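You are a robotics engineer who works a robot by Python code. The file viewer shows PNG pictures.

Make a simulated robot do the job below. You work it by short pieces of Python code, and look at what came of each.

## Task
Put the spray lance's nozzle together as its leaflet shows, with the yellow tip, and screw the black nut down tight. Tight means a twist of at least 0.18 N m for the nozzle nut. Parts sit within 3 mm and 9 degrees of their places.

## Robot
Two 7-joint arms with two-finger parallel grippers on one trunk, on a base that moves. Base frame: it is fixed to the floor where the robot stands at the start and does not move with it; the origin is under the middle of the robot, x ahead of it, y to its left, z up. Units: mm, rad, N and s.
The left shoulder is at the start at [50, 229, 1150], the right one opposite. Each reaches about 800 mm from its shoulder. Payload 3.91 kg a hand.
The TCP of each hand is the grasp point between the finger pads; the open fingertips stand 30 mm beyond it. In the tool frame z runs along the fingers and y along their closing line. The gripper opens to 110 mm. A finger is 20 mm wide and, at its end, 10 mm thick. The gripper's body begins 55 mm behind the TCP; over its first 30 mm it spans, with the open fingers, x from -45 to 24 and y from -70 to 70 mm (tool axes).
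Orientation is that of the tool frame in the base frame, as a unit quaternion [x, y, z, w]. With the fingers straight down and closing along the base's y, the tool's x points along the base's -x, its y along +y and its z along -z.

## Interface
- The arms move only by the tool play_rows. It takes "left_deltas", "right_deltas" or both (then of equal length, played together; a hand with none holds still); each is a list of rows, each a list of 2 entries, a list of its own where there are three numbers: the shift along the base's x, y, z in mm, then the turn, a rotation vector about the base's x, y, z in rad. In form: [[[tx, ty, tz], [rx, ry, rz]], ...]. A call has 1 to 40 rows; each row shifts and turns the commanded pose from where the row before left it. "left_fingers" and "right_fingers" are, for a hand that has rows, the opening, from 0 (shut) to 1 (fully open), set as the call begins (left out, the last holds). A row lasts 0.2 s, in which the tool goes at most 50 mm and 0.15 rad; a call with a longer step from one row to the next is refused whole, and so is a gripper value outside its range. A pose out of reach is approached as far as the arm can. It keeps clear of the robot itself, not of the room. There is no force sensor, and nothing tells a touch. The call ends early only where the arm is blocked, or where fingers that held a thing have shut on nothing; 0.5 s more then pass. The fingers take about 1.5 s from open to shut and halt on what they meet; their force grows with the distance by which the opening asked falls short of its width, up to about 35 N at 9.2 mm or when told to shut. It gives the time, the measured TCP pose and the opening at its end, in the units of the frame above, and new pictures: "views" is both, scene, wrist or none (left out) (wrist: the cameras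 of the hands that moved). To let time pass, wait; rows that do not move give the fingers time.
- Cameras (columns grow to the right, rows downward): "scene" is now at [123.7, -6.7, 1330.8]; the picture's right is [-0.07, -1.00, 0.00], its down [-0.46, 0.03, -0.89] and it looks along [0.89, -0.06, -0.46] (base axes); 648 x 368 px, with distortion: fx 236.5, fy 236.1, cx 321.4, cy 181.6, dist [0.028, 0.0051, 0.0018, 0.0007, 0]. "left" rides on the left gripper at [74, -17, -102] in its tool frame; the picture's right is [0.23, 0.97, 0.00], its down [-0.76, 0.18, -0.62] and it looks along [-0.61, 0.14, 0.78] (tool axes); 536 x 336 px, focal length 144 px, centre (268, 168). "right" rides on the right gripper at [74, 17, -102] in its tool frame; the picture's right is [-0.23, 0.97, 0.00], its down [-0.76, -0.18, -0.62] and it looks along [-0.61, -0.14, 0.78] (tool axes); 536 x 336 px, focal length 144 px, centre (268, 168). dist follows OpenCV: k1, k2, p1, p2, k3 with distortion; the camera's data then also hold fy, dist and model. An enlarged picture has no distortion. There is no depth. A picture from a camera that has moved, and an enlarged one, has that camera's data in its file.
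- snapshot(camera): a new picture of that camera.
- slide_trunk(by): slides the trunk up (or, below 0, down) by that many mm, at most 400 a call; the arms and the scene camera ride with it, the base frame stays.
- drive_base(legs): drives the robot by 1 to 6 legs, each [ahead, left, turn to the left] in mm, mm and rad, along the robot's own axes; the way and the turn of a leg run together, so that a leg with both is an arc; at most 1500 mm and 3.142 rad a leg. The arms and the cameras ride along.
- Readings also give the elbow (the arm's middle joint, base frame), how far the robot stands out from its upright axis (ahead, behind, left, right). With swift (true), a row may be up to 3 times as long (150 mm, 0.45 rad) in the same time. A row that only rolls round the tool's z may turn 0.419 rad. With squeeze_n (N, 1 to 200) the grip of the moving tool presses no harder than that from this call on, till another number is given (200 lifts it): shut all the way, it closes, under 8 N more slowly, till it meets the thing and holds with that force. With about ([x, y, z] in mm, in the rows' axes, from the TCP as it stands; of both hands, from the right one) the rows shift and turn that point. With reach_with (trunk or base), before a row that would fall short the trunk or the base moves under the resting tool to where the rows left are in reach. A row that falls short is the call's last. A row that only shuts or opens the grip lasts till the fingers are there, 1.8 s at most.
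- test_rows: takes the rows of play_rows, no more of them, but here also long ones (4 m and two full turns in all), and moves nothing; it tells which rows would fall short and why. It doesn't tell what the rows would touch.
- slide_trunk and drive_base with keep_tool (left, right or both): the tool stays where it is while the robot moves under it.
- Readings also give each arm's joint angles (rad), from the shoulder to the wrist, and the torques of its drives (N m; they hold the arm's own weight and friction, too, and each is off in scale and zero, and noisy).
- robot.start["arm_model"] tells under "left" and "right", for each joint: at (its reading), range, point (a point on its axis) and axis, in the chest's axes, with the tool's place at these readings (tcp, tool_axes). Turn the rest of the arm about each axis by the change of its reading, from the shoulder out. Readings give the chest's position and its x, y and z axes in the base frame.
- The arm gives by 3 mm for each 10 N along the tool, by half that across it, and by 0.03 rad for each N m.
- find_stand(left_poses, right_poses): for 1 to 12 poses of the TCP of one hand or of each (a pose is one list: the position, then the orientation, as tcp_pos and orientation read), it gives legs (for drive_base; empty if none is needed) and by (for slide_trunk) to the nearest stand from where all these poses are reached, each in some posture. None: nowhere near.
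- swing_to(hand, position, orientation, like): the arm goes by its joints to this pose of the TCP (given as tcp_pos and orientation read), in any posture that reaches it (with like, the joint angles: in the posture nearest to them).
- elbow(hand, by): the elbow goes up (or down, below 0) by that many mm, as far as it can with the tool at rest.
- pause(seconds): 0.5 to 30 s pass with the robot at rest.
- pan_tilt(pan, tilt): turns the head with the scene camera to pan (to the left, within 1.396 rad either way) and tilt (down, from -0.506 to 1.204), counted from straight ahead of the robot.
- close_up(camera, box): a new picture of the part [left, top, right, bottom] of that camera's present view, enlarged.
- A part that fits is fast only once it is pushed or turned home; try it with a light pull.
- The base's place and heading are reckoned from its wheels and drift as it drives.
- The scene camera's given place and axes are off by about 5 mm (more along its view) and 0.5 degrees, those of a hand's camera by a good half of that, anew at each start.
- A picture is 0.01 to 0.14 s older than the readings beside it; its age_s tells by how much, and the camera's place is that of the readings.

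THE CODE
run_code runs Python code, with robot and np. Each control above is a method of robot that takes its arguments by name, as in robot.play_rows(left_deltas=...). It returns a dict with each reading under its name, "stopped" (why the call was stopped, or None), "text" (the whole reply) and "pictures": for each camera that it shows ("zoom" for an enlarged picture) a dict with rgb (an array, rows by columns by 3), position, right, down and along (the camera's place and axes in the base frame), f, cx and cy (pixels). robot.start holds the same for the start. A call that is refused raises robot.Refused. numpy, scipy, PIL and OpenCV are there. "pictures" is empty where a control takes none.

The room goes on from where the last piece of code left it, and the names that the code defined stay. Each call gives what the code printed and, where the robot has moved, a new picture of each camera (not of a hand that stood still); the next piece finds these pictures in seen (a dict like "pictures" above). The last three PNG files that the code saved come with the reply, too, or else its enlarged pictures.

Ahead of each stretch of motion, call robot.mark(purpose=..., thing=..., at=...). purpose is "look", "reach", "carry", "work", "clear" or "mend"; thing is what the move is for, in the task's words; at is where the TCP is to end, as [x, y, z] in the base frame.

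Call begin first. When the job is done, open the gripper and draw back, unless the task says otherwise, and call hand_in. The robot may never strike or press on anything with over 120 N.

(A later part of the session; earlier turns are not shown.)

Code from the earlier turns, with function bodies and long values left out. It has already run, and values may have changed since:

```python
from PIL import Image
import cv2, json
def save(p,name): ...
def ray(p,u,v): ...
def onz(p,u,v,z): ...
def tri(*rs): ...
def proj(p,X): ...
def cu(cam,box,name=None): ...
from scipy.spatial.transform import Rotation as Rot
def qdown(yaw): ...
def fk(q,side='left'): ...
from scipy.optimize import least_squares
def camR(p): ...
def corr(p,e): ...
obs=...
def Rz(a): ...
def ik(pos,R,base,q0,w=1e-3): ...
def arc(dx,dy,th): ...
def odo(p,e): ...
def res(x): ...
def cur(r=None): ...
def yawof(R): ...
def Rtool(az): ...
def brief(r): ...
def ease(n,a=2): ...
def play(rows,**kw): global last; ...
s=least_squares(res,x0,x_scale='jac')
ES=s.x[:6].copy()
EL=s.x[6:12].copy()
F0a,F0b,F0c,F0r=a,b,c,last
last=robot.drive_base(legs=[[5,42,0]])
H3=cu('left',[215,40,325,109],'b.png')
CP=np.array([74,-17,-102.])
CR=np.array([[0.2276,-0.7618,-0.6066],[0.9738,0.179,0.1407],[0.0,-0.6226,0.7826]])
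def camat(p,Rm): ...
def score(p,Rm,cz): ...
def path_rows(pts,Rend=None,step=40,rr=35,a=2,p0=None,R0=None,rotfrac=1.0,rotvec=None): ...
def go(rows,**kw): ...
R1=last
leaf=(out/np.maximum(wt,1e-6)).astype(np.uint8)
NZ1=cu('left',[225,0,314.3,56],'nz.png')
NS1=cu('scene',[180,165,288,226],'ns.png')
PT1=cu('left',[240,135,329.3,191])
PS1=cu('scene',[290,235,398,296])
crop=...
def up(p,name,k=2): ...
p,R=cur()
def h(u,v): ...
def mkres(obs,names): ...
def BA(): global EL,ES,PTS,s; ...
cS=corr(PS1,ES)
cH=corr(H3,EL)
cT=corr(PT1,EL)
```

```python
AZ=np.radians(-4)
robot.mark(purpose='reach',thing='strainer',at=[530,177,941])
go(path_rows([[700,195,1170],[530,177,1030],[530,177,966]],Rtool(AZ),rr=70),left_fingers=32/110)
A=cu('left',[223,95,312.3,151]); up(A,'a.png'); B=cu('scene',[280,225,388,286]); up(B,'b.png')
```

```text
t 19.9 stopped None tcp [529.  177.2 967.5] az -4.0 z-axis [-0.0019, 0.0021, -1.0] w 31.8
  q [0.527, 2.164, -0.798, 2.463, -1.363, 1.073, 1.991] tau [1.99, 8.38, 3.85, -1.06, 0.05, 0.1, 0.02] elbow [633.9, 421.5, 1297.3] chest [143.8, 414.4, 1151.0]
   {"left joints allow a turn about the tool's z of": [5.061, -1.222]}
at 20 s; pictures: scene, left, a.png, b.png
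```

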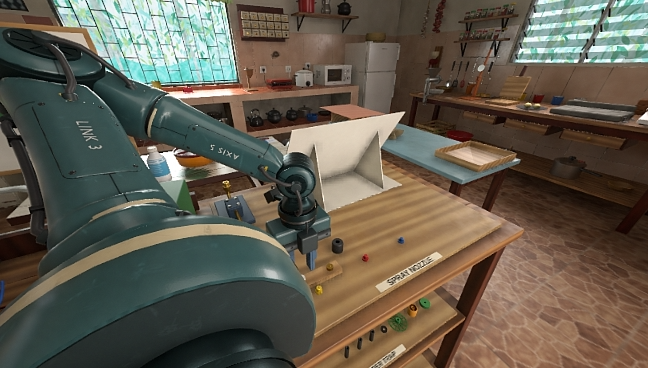

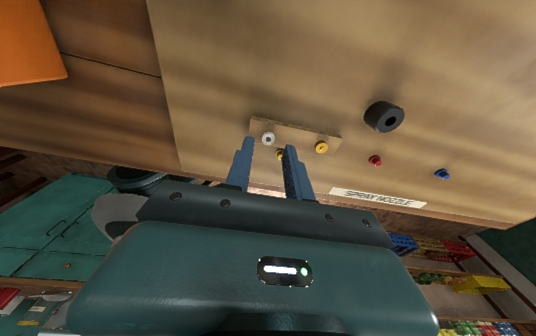

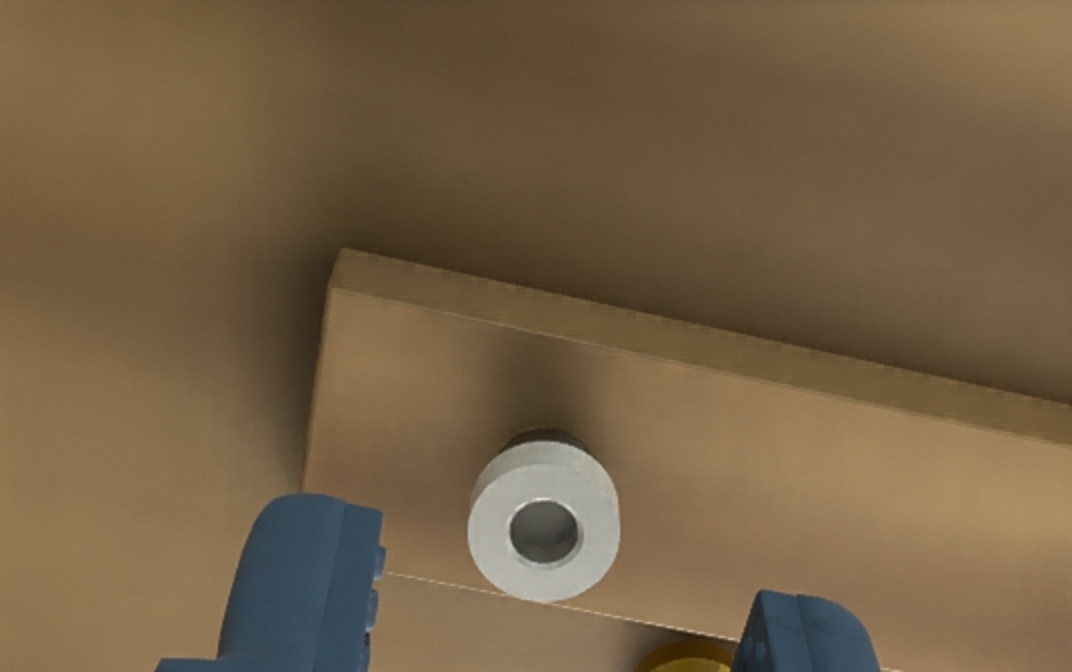

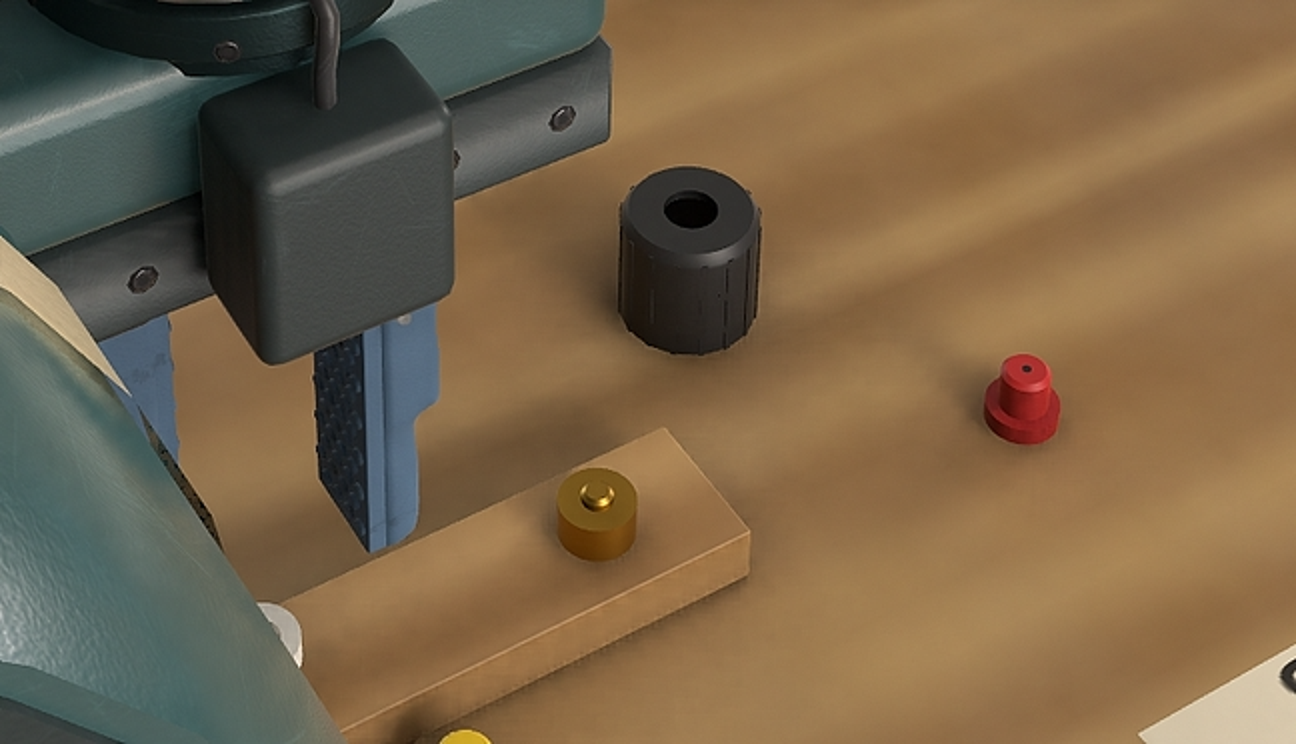

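```python
R2=last; HA2=A; SB2=B
F1=cu('left',[228,130,317.3,186]); up(F1,'a.png',3)
up(F0a,'b.png',2); up(F0b,'c.png',2)
HB2=cu('left',[305,95,394.3,151]);HC2=cu('left',[305,125,394.3,181])
```

```text
at 20 s; pictures: a.png, b.png, c.png
```

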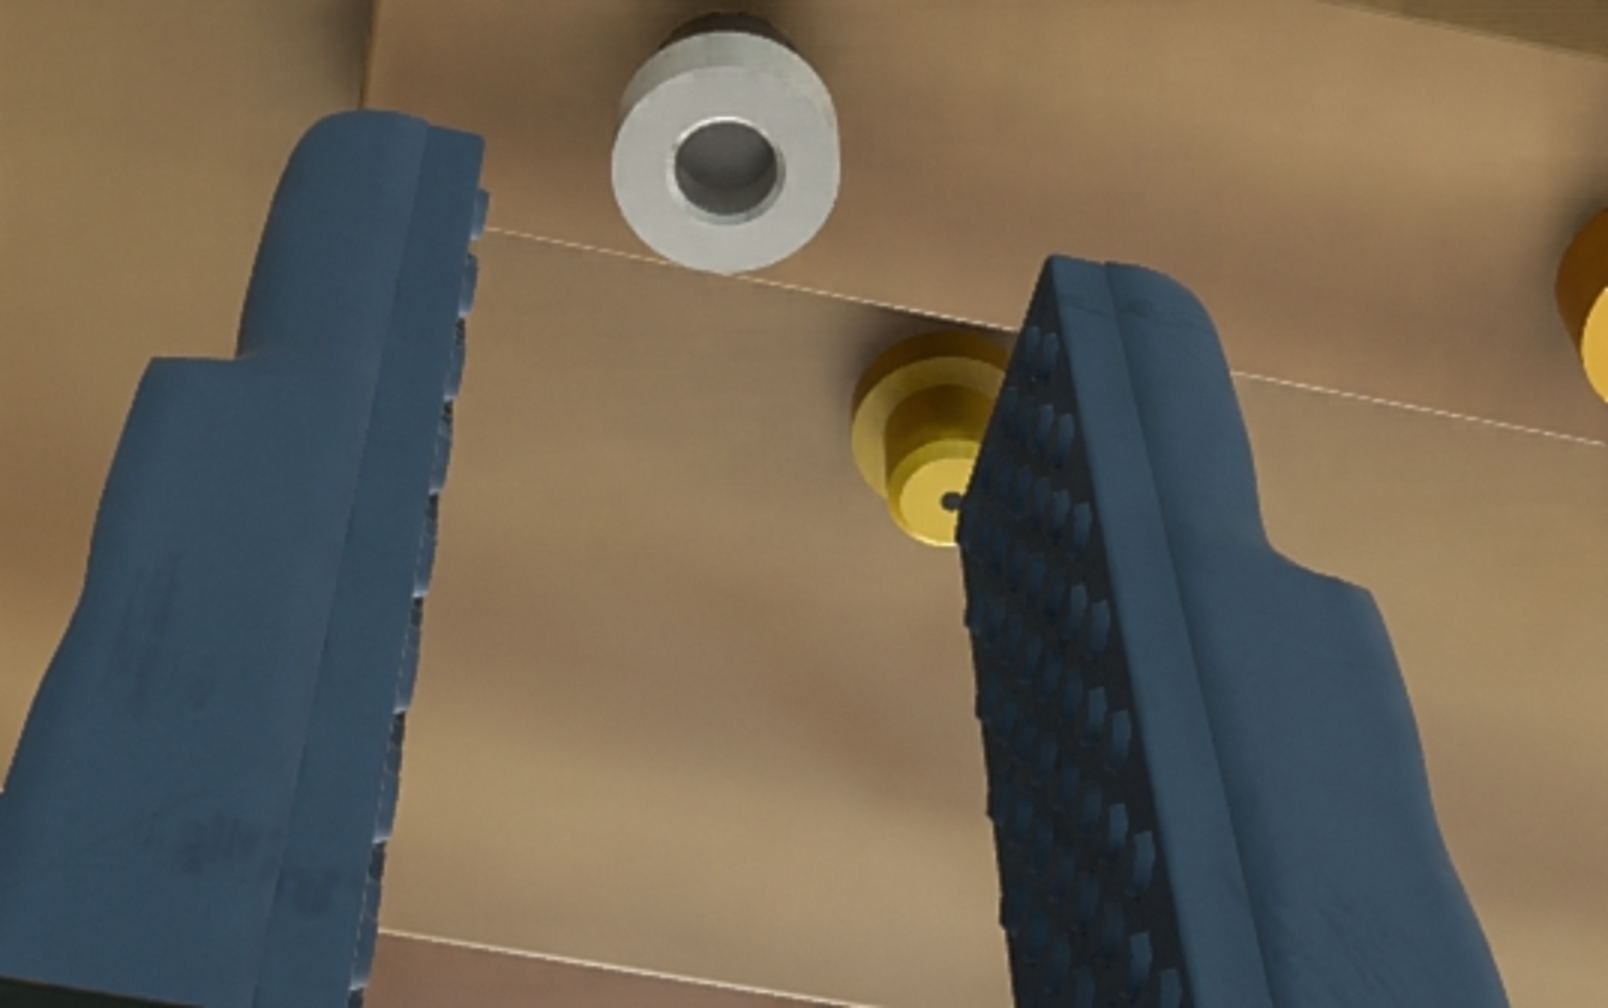

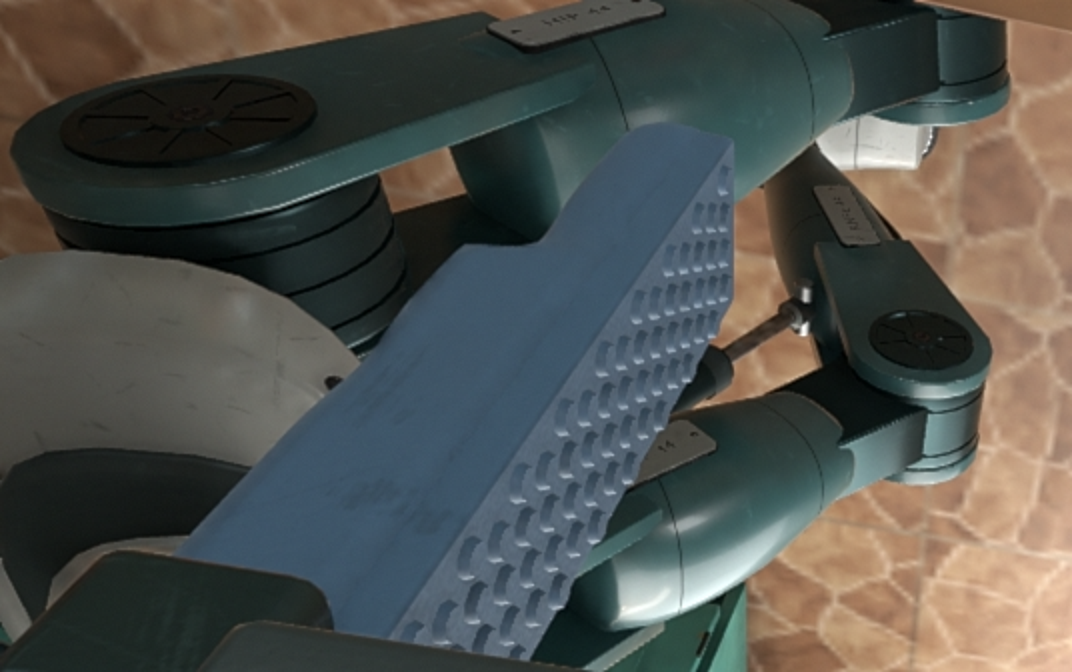

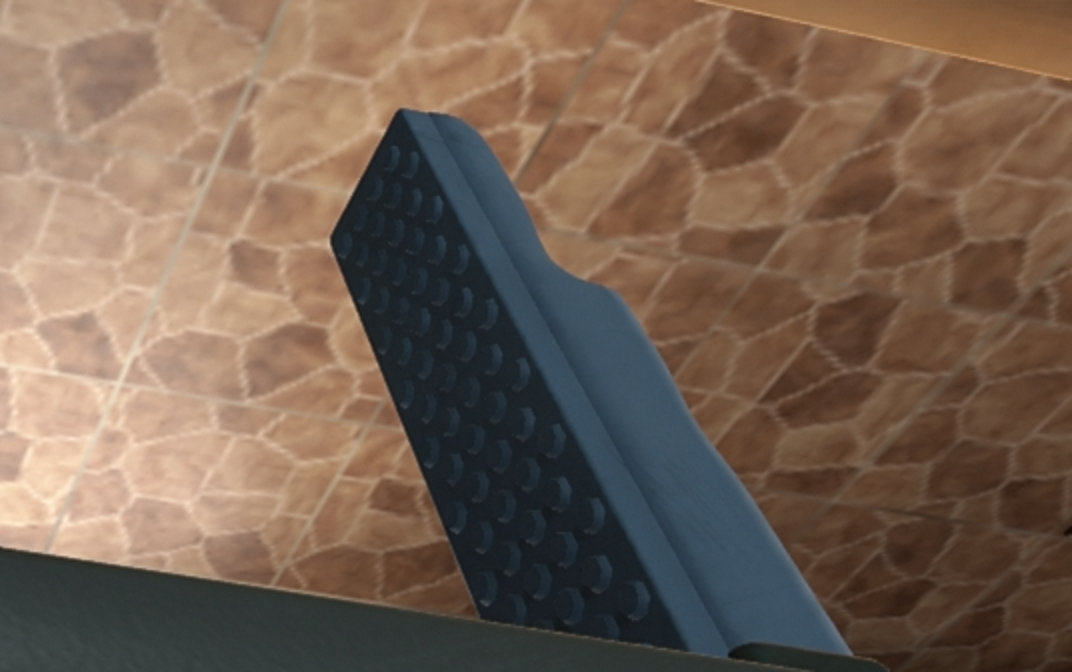

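```python
def hk(u,v,k): return np.array([(u+.5)/k-.5,(v+.5)/k-.5])
def tcam(p,e):
    M=CR@Rot.from_rotvec(e[3:6]).as_matrix(); q=dict(p); q['position']=CP+e[:3]; q['right'],q['down'],q['along']=M.T; return q
CR=Rot.from_matrix(CR).as_matrix()
cor=[(F1,3,31.9,1,-1,(485,136)),(F1,3,31.9,1,1,(1048,254)),(F1,3,31.9,-1,1,(956,528)),
(F0a,2,110,1,-1,(734,139)),(F0a,2,110,-1,-1,(732,296)),(F0b,2,110,1,1,(400,107)),(F0b,2,110,-1,1,(329,238))]
edg=[(F1,3,31.9,1,-1,(349,1000)),(F1,3,31.9,1,1,(1192,1000)),(F1,3,31.9,-1,1,(1012,1000)),
(F0a,2,110,1,-1,(389,638)),(F0a,2,110,-1,-1,(529,660)),(F0b,2,110,1,1,(690,650)),(F0b,2,110,-1,1,(481,618))]
def rf(x):
    r=[x[:3]/3,x[3:6]/0.006,[(x[6]-10)/0.7,(x[7]-0.5)/0.7,x[8]/0.01]]
    for p,k,w,sx,sy,uv in cor: r.append((proj(tcam(p,x),[sx*x[6],sy*(w/2+x[7]),30])-hk(*uv,k))/0.7)
    for p,k,w,sx,sy,uv in edg:
        a=proj(tcam(p,x),[sx*x[6],sy*(w/2+x[7]),30]); b=proj(tcam(p,x),[sx*(x[6]+50*x[8]),sy*(w/2+x[7]),-20]); d=(b-a)/np.linalg.norm(b-a); e=hk(*uv,k)-a
        r.append([(d[0]*e[1]-d[1]*e[0])/1.0])
    return np.concatenate(r)
sf=least_squares(rf,np.r_[np.zeros(6),10,.5,0],x_scale='jac'); print(sf.x.round(4).tolist(),sf.cost); print(np.sqrt(np.diag(np.linalg.inv(sf.jac.T@sf.jac))).round(4).tolist()); print(sf.fun)
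ET=sf.x[:6].copy(); print('cam in tool',CP+ET[:3])
print('BA cam in tool',np.array([73.3,-17.6,-103.5])+CR@EL[:3],EL[3:].round(4).tolist())
p,R=cur(); print(R.inv().apply(F1['position']-p))
```

```text
[4.0056, -1.3773, -1.6405, -0.0007, -0.0036, 0.0025, 9.6476, 0.5827, -0.0005] 18.295828168489034
[0.2976, 0.2069, 0.3974, 0.0024, 0.0015, 0.001, 0.0625, 0.0787, 0.0021]
[ 1.34 -0.46 -0.55 -0.12 -0.6   0.42 -0.5   0.12 -0.05  0.69  0.38  0.31 -0.21  0.06 -3.97 -0.75 -0.6   0.38  2.97 -0.36  0.76 -0.3   1.89  0.21  0.8   0.61
 -0.74 -0.39 -0.91 -0.33]
cam in tool [  78.01  -18.38 -103.64]
BA cam in tool [  77.09  -16.79 -103.73] [0.0032, -0.0078, -0.0008]
[  74.99  -17.1  -103.32]
at 20 s; pictures: none, as the robot has not moved
```

```python
from scipy.ndimage import map_coordinates, gaussian_filter
print(NS1['position'],NS1['along'].tolist(),SB2['position'],SB2['along'].tolist(),R1['chest position'],R2['chest position'])
def circ(c,r,th,ax=None):
    X=np.stack([r*np.cos(th),r*np.sin(th),0*th],1)
    if ax is not None: X=Rot.from_rotvec([-ax[1],ax[0],0]).apply(X)
    return np.asarray(c)+X
def edges(p,c,r,th,win=3,minc=3):
    im=gaussian_filter(p['rgb'].astype(float),(0.7,0.7,0)); uv=proj(p,circ(c,r,th)); t=proj(p,circ(c,r,th+0.01))-uv
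    n=np.stack([t[:,1],-t[:,0]],1); n/=np.linalg.norm(n,axis=1,keepdims=True); ss=np.arange(-win,win+.01,0.25)
    Q=uv[:,None]+ss[None,:,None]*n[:,None]; V=np.stack([map_coordinates(im[...,k],[Q[...,1],Q[...,0]],order=3,mode='nearest') for k in range(3)],-1)
    g=np.linalg.norm(np.gradient(V,0.25,axis=1),axis=2); j=g.argmax(1); i=np.arange(len(th)); ok=(j>0)&(j<len(ss)-1)&(g[i,j]>minc)
    return Q[i,j][ok]
def arcs(p,c,deg):
    """angles in degrees counted from the direction that faces the camera"""
    d=p['position']-np.asarray(c); a0=np.arctan2(d[1],d[0]); return a0+np.radians(np.concatenate([np.arange(a,b,4.) for a,b in deg]))
def fitc(p,c,r,deg=((0,360),),free='r',wins=(4,2.5,1.5)):
    """fit a level circle: free='r' keeps z, free='z' keeps r, free='' keeps both"""
    c=np.array(c,float)
    for win in wins:
        E=edges(p,c,r,arcs(p,c,deg),win); D=np.array([ray(p,*e)[1] for e in E]); o=p['position']
        def f(x):
            z=x[2] if free=='z' else c[2]; rr=x[2] if free=='r' else r
            X=o+D*((z-o[2])/D[:,2])[:,None]; return np.linalg.norm(X[:,:2]-x[:2],axis=1)-rr
        x0=list(c[:2])+([r] if free=='r' else [c[2]] if free=='z' else [])
        s=least_squares(f,x0,loss='soft_l1',f_scale=0.06); c[:2]=s.x[:2]
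        if free=='r': r=s.x[2]
        if free=='z': c[2]=s.x[2]
    return c,round(float(r),3),round(float(np.median(np.abs(s.fun))),3),len(E)
def ov(p,cs,name=None,k=4,ctr=None,half=(110,80),pts=()):
    ctr=proj(p,cs[0][0]) if ctr is None else np.array(ctr); H_,W_=p['rgb'].shape[:2]
    x0=int(np.clip(ctr[0]-half[0],0,W_-2*half[0])); y0=int(np.clip(ctr[1]-half[1],0,H_-2*half[1]))
    im=cv2.resize(np.ascontiguousarray(p['rgb'][y0:y0+2*half[1],x0:x0+2*half[0]]),None,fx=k,fy=k,interpolation=cv2.INTER_CUBIC)
    for i,cc in enumerate(cs):
        col=cc[2] if len(cc)>2 else (255,0,0)
        for u,v in (proj(p,circ(cc[0],cc[1],np.radians(np.arange(0,360,8.))))-[x0,y0]+.5)*k-.5: cv2.circle(im,(int(round(u)),int(round(v))),1,col,-1)
    for X in pts:
        u,v=(proj(p,X)-[x0,y0]+.5)*k-.5; cv2.drawMarker(im,(int(round(u)),int(round(v))),(0,255,255),cv2.MARKER_CROSS,12,1)
    if name: Image.fromarray(im).save(name)
    return im
c=corr(HA2,EL); c0=onz(c,*h(544,532),915); print(c0)
f1=fitc(c,c0,7.5); print(f1); f2=fitc(c,c0,3.3,deg=((-60,60),(120,240)),wins=(2,1.5)); print(f2)
w=f1[0]; ov(c,[(w,f1[1]),(w-[0,0,5],f1[1],(0,255,0)),(w,3.8),(w-[0,0,13],5,(0,0,255))],'a.png')
up(HB2,'b.png'); up(HC2,'c.png')
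p,R=cur(); CT=np.array([77.8,-18.3,-103.7]); print('tcp from cam',c['position']-R.apply(CT),p)
```

```text
[ 220.8  332.1 1329.2] [0.726, -0.4951, -0.4774] [ 221.   332.  1329.4] [0.7259, -0.495, -0.4775] [144.3, 415.5, 1150.5] [143.8, 414.4, 1151.0]
[529.22 176.4  915.  ]
(array([528.94, 176.43, 915.  ]), 7.574, 0.027, 84)
(array([529.22, 176.46, 915.  ]), 3.417, 0.014, 60)
tcp from cam [529.83 175.12 967.33] [529.  177.2 967.5]
at 20 s; pictures: a.png, b.png, c.png
```

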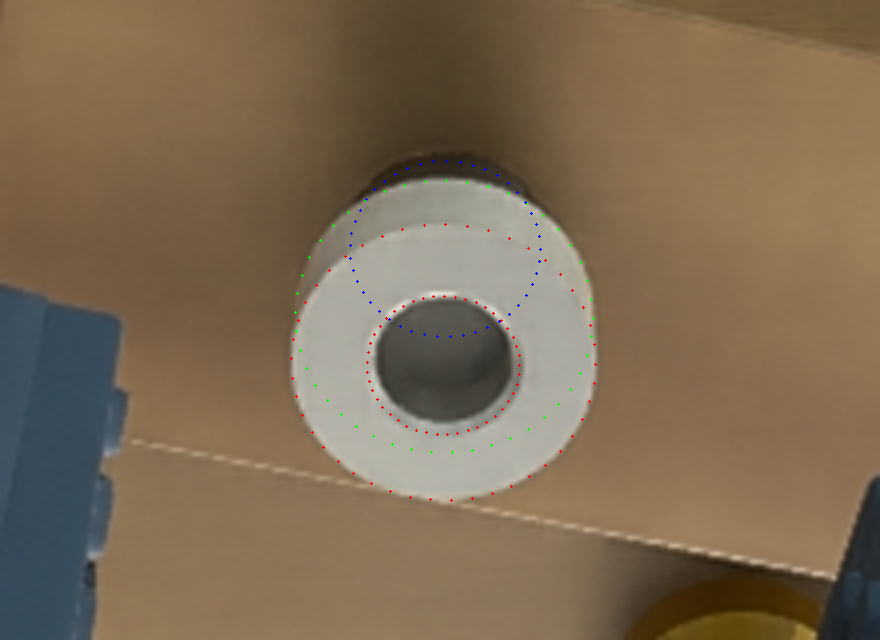

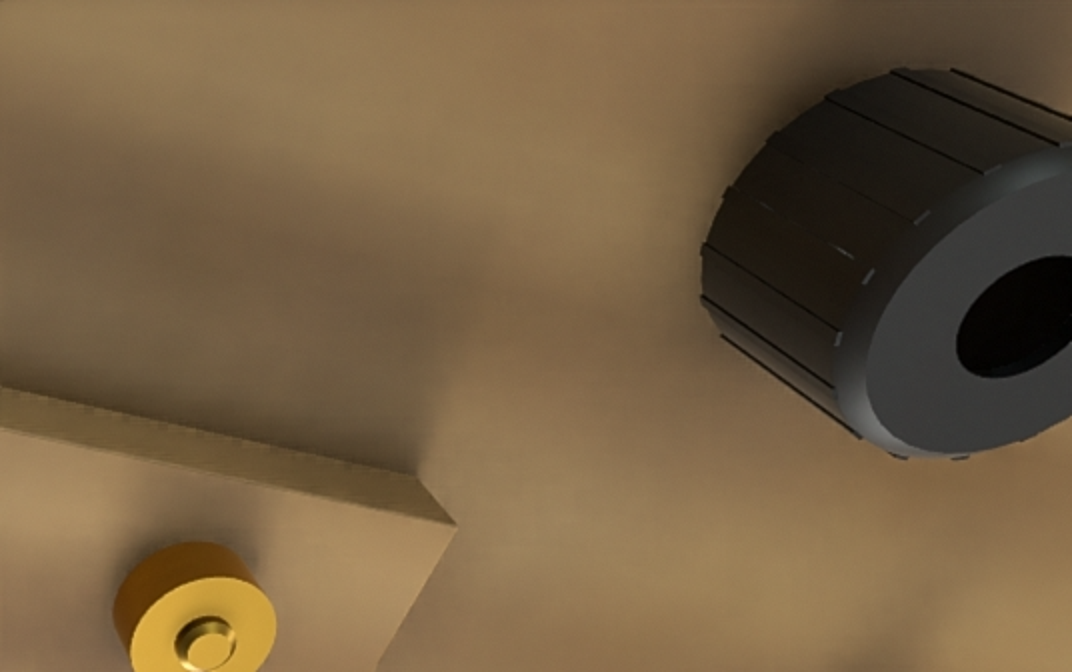

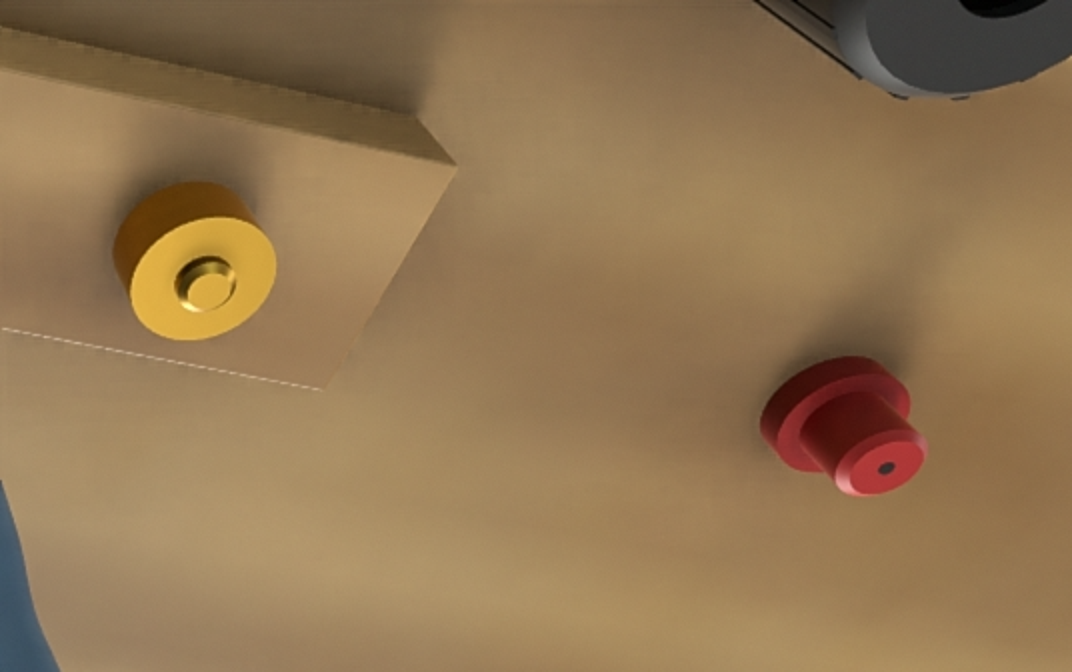

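```python
uvw=proj(corr(HA2,EL),f1[0])
obs['white']+=[('l3',HA2,*uvw)]
obs['yellow']+=[('l3',F1,*hk(951,501,3))]
obs['core']+=[('l3',HC2,*h(210,291))]
obs['red']+=[('l3',HC2,*h(886.5,468))]
def BA2(extra=None):
    global ES,EL,ET,PTS,s,CT
    names=list(obs); base=mkres(obs,names); n0=18+3*len(names)
    x0=np.concatenate([np.zeros(18)]+[tri(*[ray(o[1],o[2],o[3]) for o in obs[n]])[0] for n in names]+[sf.x])
    def f(x):
        t=x[n0:]; return np.concatenate([base(x[:n0]),rf(t)[6:],(CR@x[6:9]-t[:3])/0.4,(x[9:12]-t[3:6])/0.001])
    s=least_squares(f,x0,x_scale='jac',loss='soft_l1',f_scale=1.5); print(np.round(s.x[:18],4).tolist(),s.x[n0:].round(4).tolist(),s.cost)
    k=18; PTS={}
    for i,n in enumerate(names):
        PTS[n]=s.x[18+3*i:21+3*i]; m=2*len(obs[n]); print(n,PTS[n],np.round(s.fun[k:k+m],1)); k+=m
    ES=s.x[:6].copy(); EL=s.x[6:12].copy(); ET=s.x[n0:n0+6].copy(); CT=CP+ET[:3]; print(s.fun[k:].round(1))
BA2()
def tcp_cam(p):
    c=corr(p,EL); Rt=camR(c)@(CR@Rot.from_rotvec(ET[3:]).as_matrix()).T
    return c['position']-Rt@CT,Rt
c=corr(HA2,EL); print(fitc(c,onz(c,*uvw,PTS['white'][2]),7.5)); print(tcp_cam(HA2))
```

```text
[-1.0223, -4.3265, -0.226, -0.0014, -0.0093, -0.0059, 0.2983, -2.8131, -4.3628, -0.0004, -0.0055, 0.0014, -3.454, 4.48, -0.0059, 1.1465, -0.0072, 0.0007] [4.1107, -1.1498, -1.7439, -0.001, -0.0053, 0.0025, 9.5952, 0.578, 0.0007] 82.2824810759268
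white [530.22 177.45 917.66] [ 0.   0.9  0.8 -0.8  0.6 -0.8 -0.5 -1.7 -0.9 -0.1  1.3  1.5 -1.3  0.2  0.5 -0.6]
yellow [498.93 154.86 906.08] [-0.4  0.6  0.5 -0.6 -0.3 -0.3 -0.7 -0.7  0.6  1.7 -0.2 -1.3  2.   1.  -1.8 -0.8 -0.9 -0.7  0.5  0.3]
core [526.08 107.74 915.03] [ 0.3 -0.1  0.1  0.4 -1.6  0.1  1.  -0.5 -0.3 -1.1  1.4  0.6 -1.   1.  -1.3 -0.4 -0.9 -0.2]
nut [572.74  51.09 919.43] [ 0.7  1.  -2.  -0.6  0.7 -0.2  0.5  0.2  2.3 -0.8  2.3  3.2 -0.5  0.5 -2.  -0.4]
red [510.61  13.74 906.15] [-0.2  1.3 -0.7  3.4 -0.2  1.6  1.4 -0.1  2.3  3.6 -1.7  0.1 -2.9 -0.8  0.1 -0.1]
blue [ 502.94 -105.22  907.1 ] [-0.  -0.7  0.1  1.7  0.6  0.6]
noz [922.05 220.99 981.56] [-1.1 -0.8 -0.1  0.4  0.  -0.9 -0.3 -0.2  1.7  0.5]
standNL [720.52  65.35 896.46] [ 0.4  2.8  0.7 -1.1 -1.6 -0.5 -3.2 -1.5]
bottle [1493.12  393.39  945.77] [-0.2 -1.4 -0.1  0.6]
standBL [908.    59.2  899.25] [-0.9 -0.9 -0.9 -0.2]
standTL [ 764.76   64.16 1157.67] [ 0.1 -0.8 -0.3 -0.8 -0.4 -0.8]
bolt [835.26 214.63 948.03] [ 0.2  0.7  1.3  0.   0.8 -1.1 -0.1  0.1 -0.4 -0.2]
boltFR [869.79 212.14 948.93] [ 0.1  0.  -0.2  0. ]
boltFL [871.13 236.14 948.9 ] [-0.5 -0.1  1.  -0.1]
[-0.6  0.1  0.1  0.8  0.4  0.2 -0.3  0.3 -4.8 -0.2 -0.4  1.   2.4 -0.4  0.6  0.   1.2 -0.4  0.3  0.4 -1.  -0.3 -1.1 -0.5  1.9  0.8  0.2  0.6 -0.2 -1.1]
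(array([530.13, 177.5 , 917.66]), 7.535, 0.034, 84)
(array([530.53, 176.86, 968.87]), array([[ 1.  , -0.07, -0.  ],
       [-0.07, -1.  ,  0.  ],
       [-0.  , -0.  , -1.  ]]))
at 20 s; pictures: none, as the robot has not moved
```

```python
def rel(d,step=10,rv=(0,0,0),a=1):
    d=np.array(d,float); rv=np.array(rv,float); n=1
    while ease(n,a).max()*np.linalg.norm(d)>step or ease(n,a).max()*np.linalg.norm(rv)>0.145: n+=1
    return [[(d*w).tolist(),(rv*w).tolist()] for w in ease(n,a)]
HB=[223,122,312.3,178]
def hand(name=None):
    p=cu('left',HB); t,Rt=tcp_cam(p); print('tcp by camera',t,'z-axis',Rt[:,2].round(4).tolist())
    if name: up(p,name)
    return p
go(rel([-0.3,0.6,-25.3]))
G1=hand('b.png'); c=corr(G1,EL); f=fitc(c,PTS['white'],7.5); print(f); print(fitc(c,f[0],7.5,free='z'))
ov(c,[(f[0],f[1]),(f[0]-[0,0,5],f[1],(0,255,0))],'a.png'); B=cu('scene',[280,235,388,296]); up(B,'c.png')
print(tri((c['position'],(f[0]-c['position'])/np.linalg.norm(f[0]-c['position'])),ray(corr(HA2,EL),*uvw)))
```

```text
t 21.1 stopped None tcp [530.4 177.  942.8] az -4.0 z-axis [-0.0019, 0.0021, -1.0] w 31.8
  q [0.475, 2.114, -0.843, 2.457, -1.468, 1.021, 2.042] tau [1.74, 8.44, 3.63, -0.49, -0.1, 0.0, 0.07] elbow [647.1, 407.6, 1287.2] chest [143.7, 414.5, 1151.0]
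   {"left joints allow a turn about the tool's z of": [5.061, -1.222]}
tcp by camera [530.41 175.82 945.16] z-axis [-0.001, 0.0032, -1.0]
(array([529.17, 177.28, 917.66]), 7.562, 0.011, 83)
(array([529.82, 177.36, 918.73]), 7.5, 0.012, 83)
(array([535.15, 178.17, 927.42]), [0.08, 0.08])
at 21 s; pictures: scene, left, b.png, a.png, c.png
```

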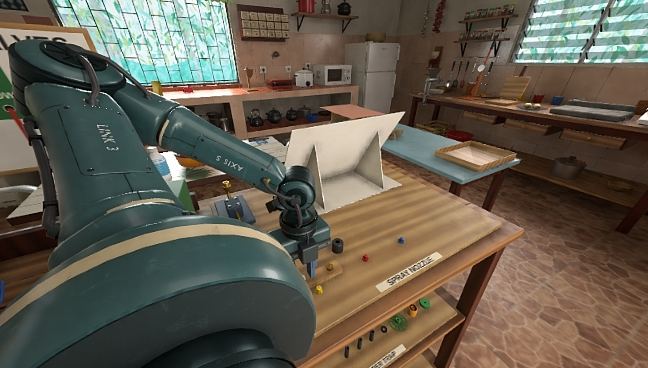

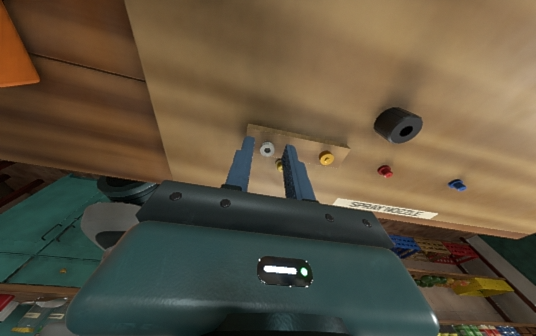

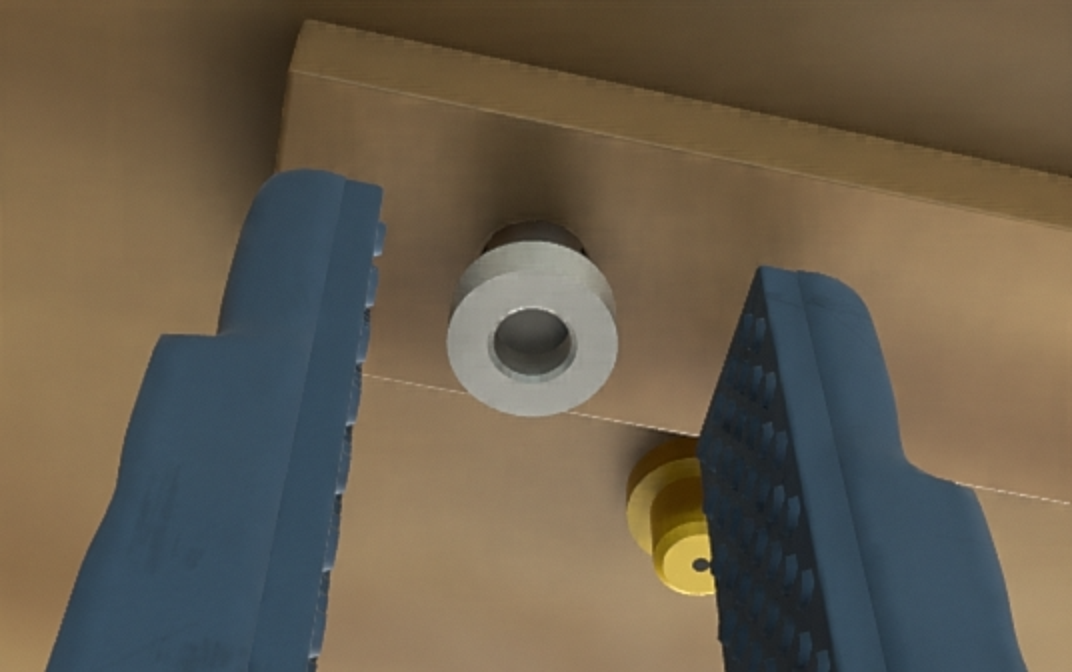

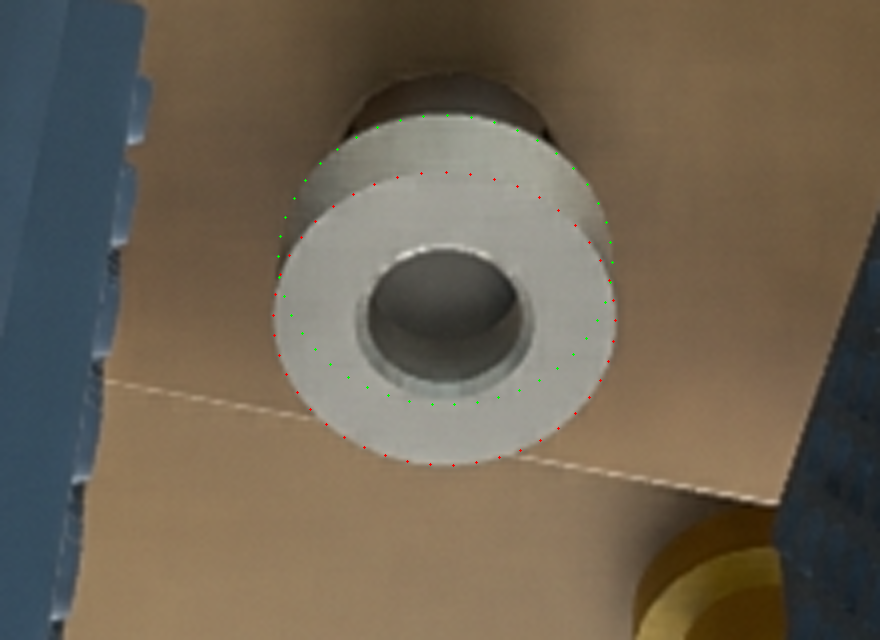

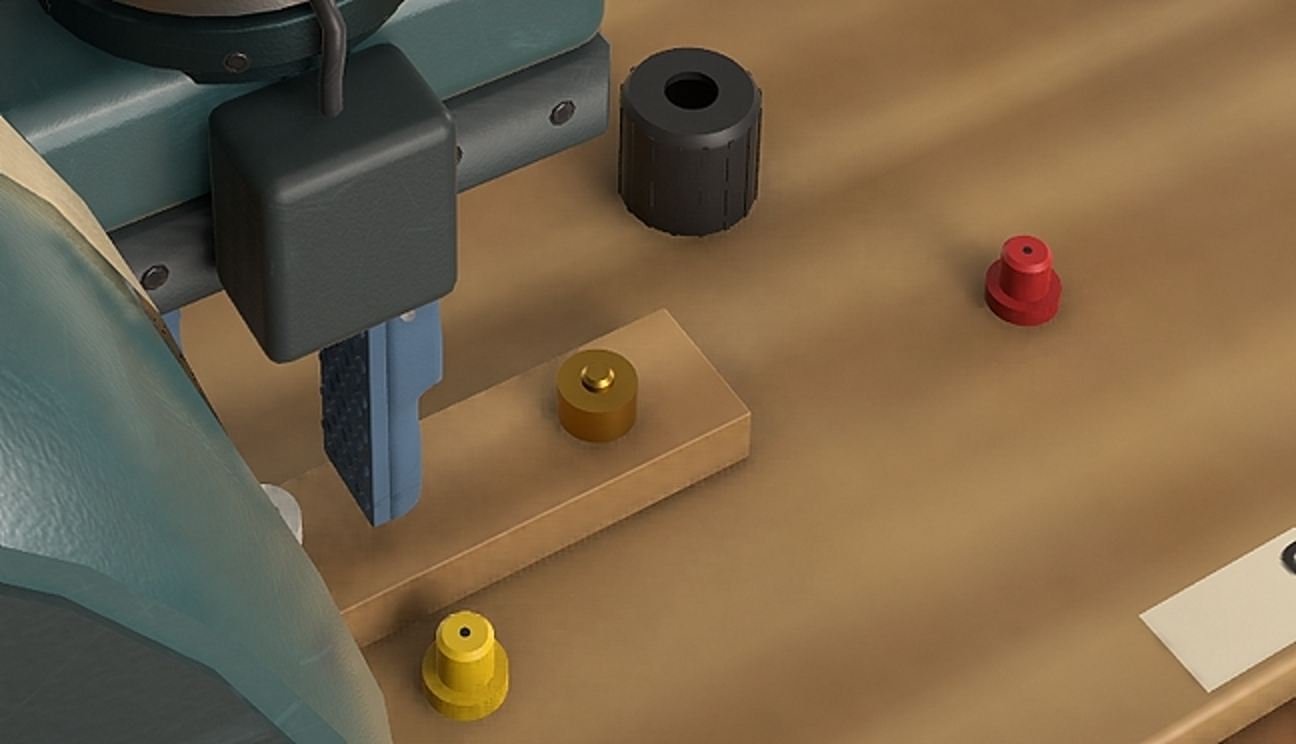

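```python
t,Rt=tcp_cam(G1); cs=corr(B,ES)
cn=[t+Rt@[sx*9.6,16.5,30] for sx in (1,-1)]
w=np.array([529.5,177.3,918.2])
ov(cs,[(w,7.5),(w-[0,0,5],7.5,(0,255,0))],'a.png',pts=cn+[PTS['yellow'],PTS['core']],half=(130,90),ctr=(210,250))
G1b=hand(); c=corr(G1b,EL); print(fitc(c,f[0],7.5,free='z'))
```

```text
tcp by camera [530.41 175.82 945.16] z-axis [-0.001, 0.0032, -1.0]
(array([529.85, 177.36, 918.77]), 7.5, 0.018, 84)
at 21 s; pictures: a.png
```

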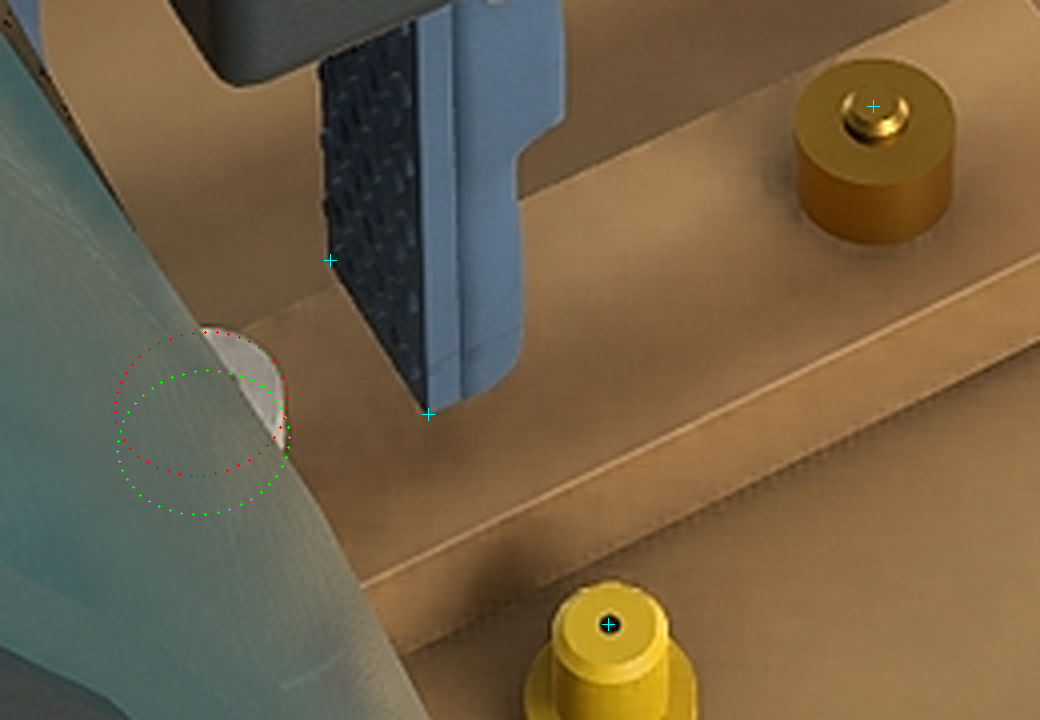

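```python
Z=[[[0,0,0],[0,0,0]]]
play(rel([-0.5,1.4,-1.1]))
play(Z,left_fingers=0,squeeze_n=12)
G2=hand('b.png'); c=corr(G2,EL); f=fitc(c,[529.8,177.4,918.7],7.5,free='z',deg=((-60,60),(120,240)),wins=(6,4,2,1.5)); print(f)
t,Rt=tcp_cam(G2); print('in tool',Rt.T@(f[0]-t))
ov(c,[(f[0],f[1]),(f[0]-[0,0,5],f[1],(0,255,0))],'a.png')
```

```text
t 21.6 stopped None tcp [529.6 178.5 941.1] az -4.1 z-axis [-0.0019, 0.0021, -1.0] w 31.8
  q [0.475, 2.117, -0.848, 2.463, -1.473, 1.016, 2.044] tau [1.86, 9.02, 3.51, -0.47, -0.06, -0.03, 0.04] elbow [647.1, 407.6, 1287.2] chest [143.7, 414.5, 1151.0]
   {"left joints allow a turn about the tool's z of": [5.061, -1.222]}
t 23.3 stopped None tcp [529.6 178.5 941.1] az -4.1 z-axis [-0.0019, 0.0021, -1.0] w 14.6
  q [0.475, 2.117, -0.848, 2.463, -1.473, 1.016, 2.044] tau [2.15, 8.4, 3.69, -0.84, -0.02, 0.04, 0.02] elbow [647.1, 407.6, 1287.2] chest [143.7, 414.5, 1151.0]
   {"left joints allow a turn about the tool's z of": [5.061, -1.222]}
tcp by camera [530.84 177.61 943.41] z-axis [-0.0016, 0.0017, -1.0]
(array([530.77, 177.74, 918.08]), 7.5, 0.005, 57)
in tool [-0.03 -0.08 25.33]
at 23 s; pictures: scene, left, b.png, a.png
```

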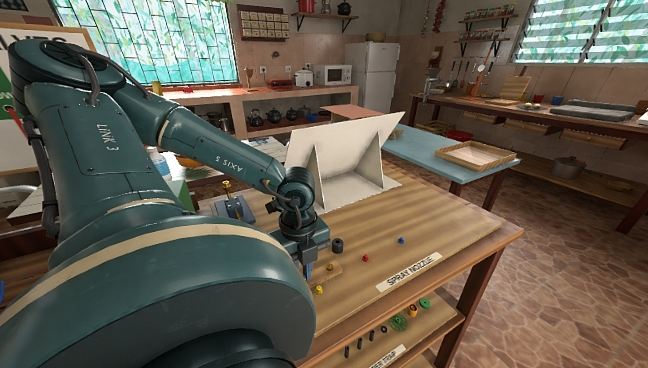

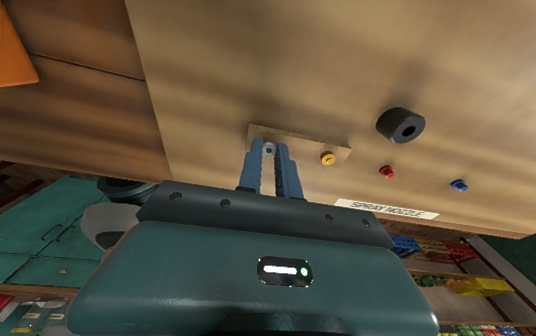

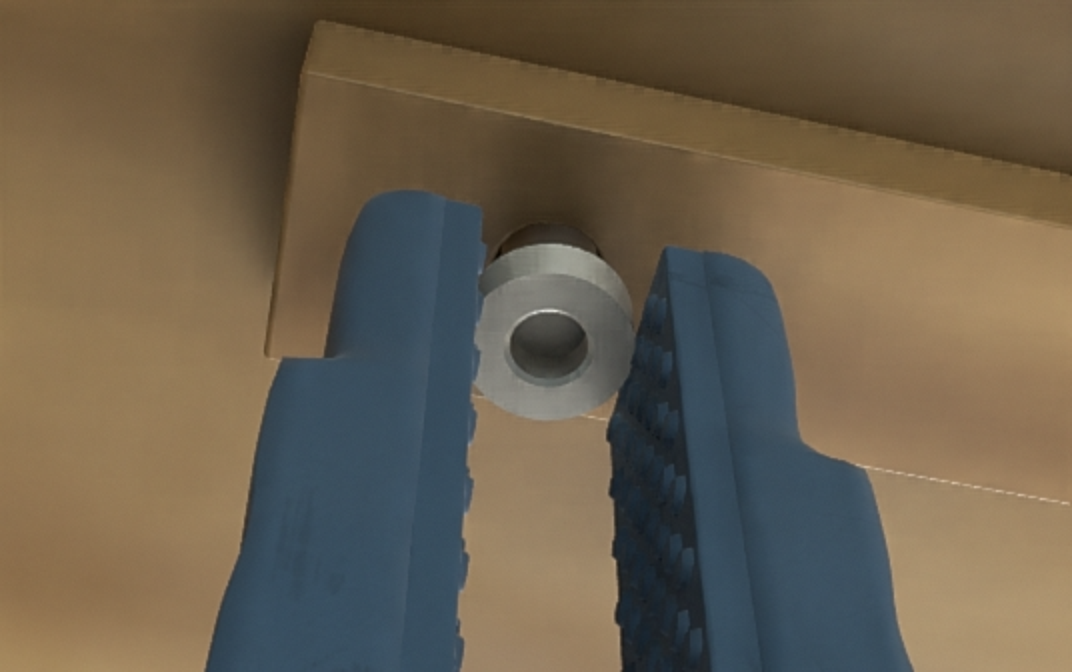

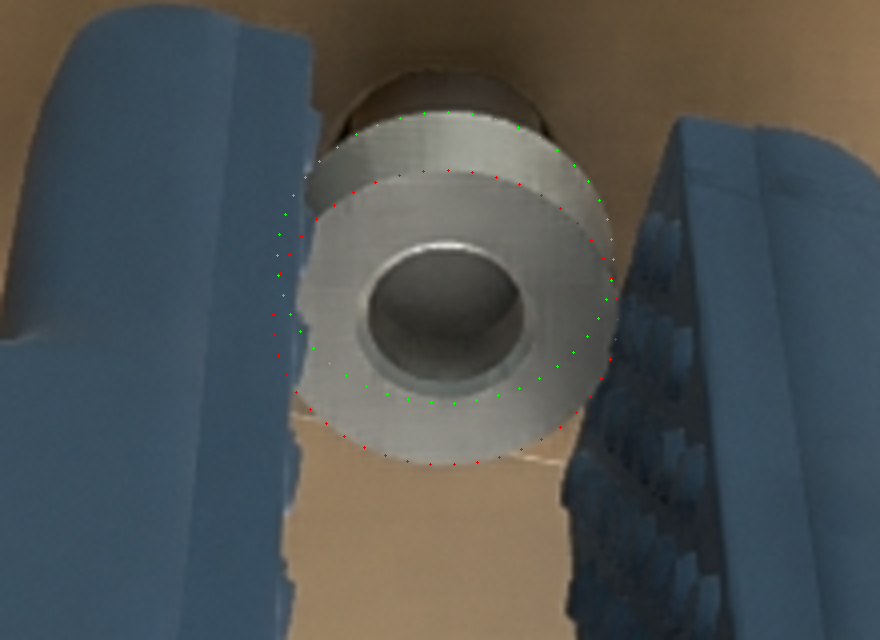

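```python
NOZ=PTS['noz'].copy()
robot.mark(purpose='carry',thing='strainer',at=[922,221,1010])
t,Rt=tcp_cam(G2)
rows=rel([0,0,20],8)[:-1]; z1=t+np.sum([r[0] for r in rows],0)
rows+=path_rows([[t[0],t[1],1045],[NOZ[0],NOZ[1],1070],[NOZ[0],NOZ[1],1043]],Rtool(AZ),p0=z1,R0=Rot.from_matrix(Rt),rr=50,step=36)
go(rows)
G3=hand('b.png'); SN=[172,150,280,211]; S3_=cu('scene',SN); up(S3_,'c.png')
```

```text
t 27.5 stopped None tcp [ 919.8  220.3 1041.2] az -3.7 z-axis [0.0041, 0.0039, -1.0] w 14.5
  q [0.613, 1.901, -0.897, 0.862, -1.204, 1.555, 0.593] tau [1.71, 15.09, 3.83, -1.86, -0.01, -0.09, 0.03] elbow [670.9, 390.9, 1225.6] chest [144.1, 414.6, 1151.4]
   {"left joints allow a turn about the tool's z of": [3.491, -2.443]}
tcp by camera [ 921.12  220.05 1043.94] z-axis [0.0033, 0.0031, -1.0]
at 28 s; pictures: scene, left, b.png, c.png
```

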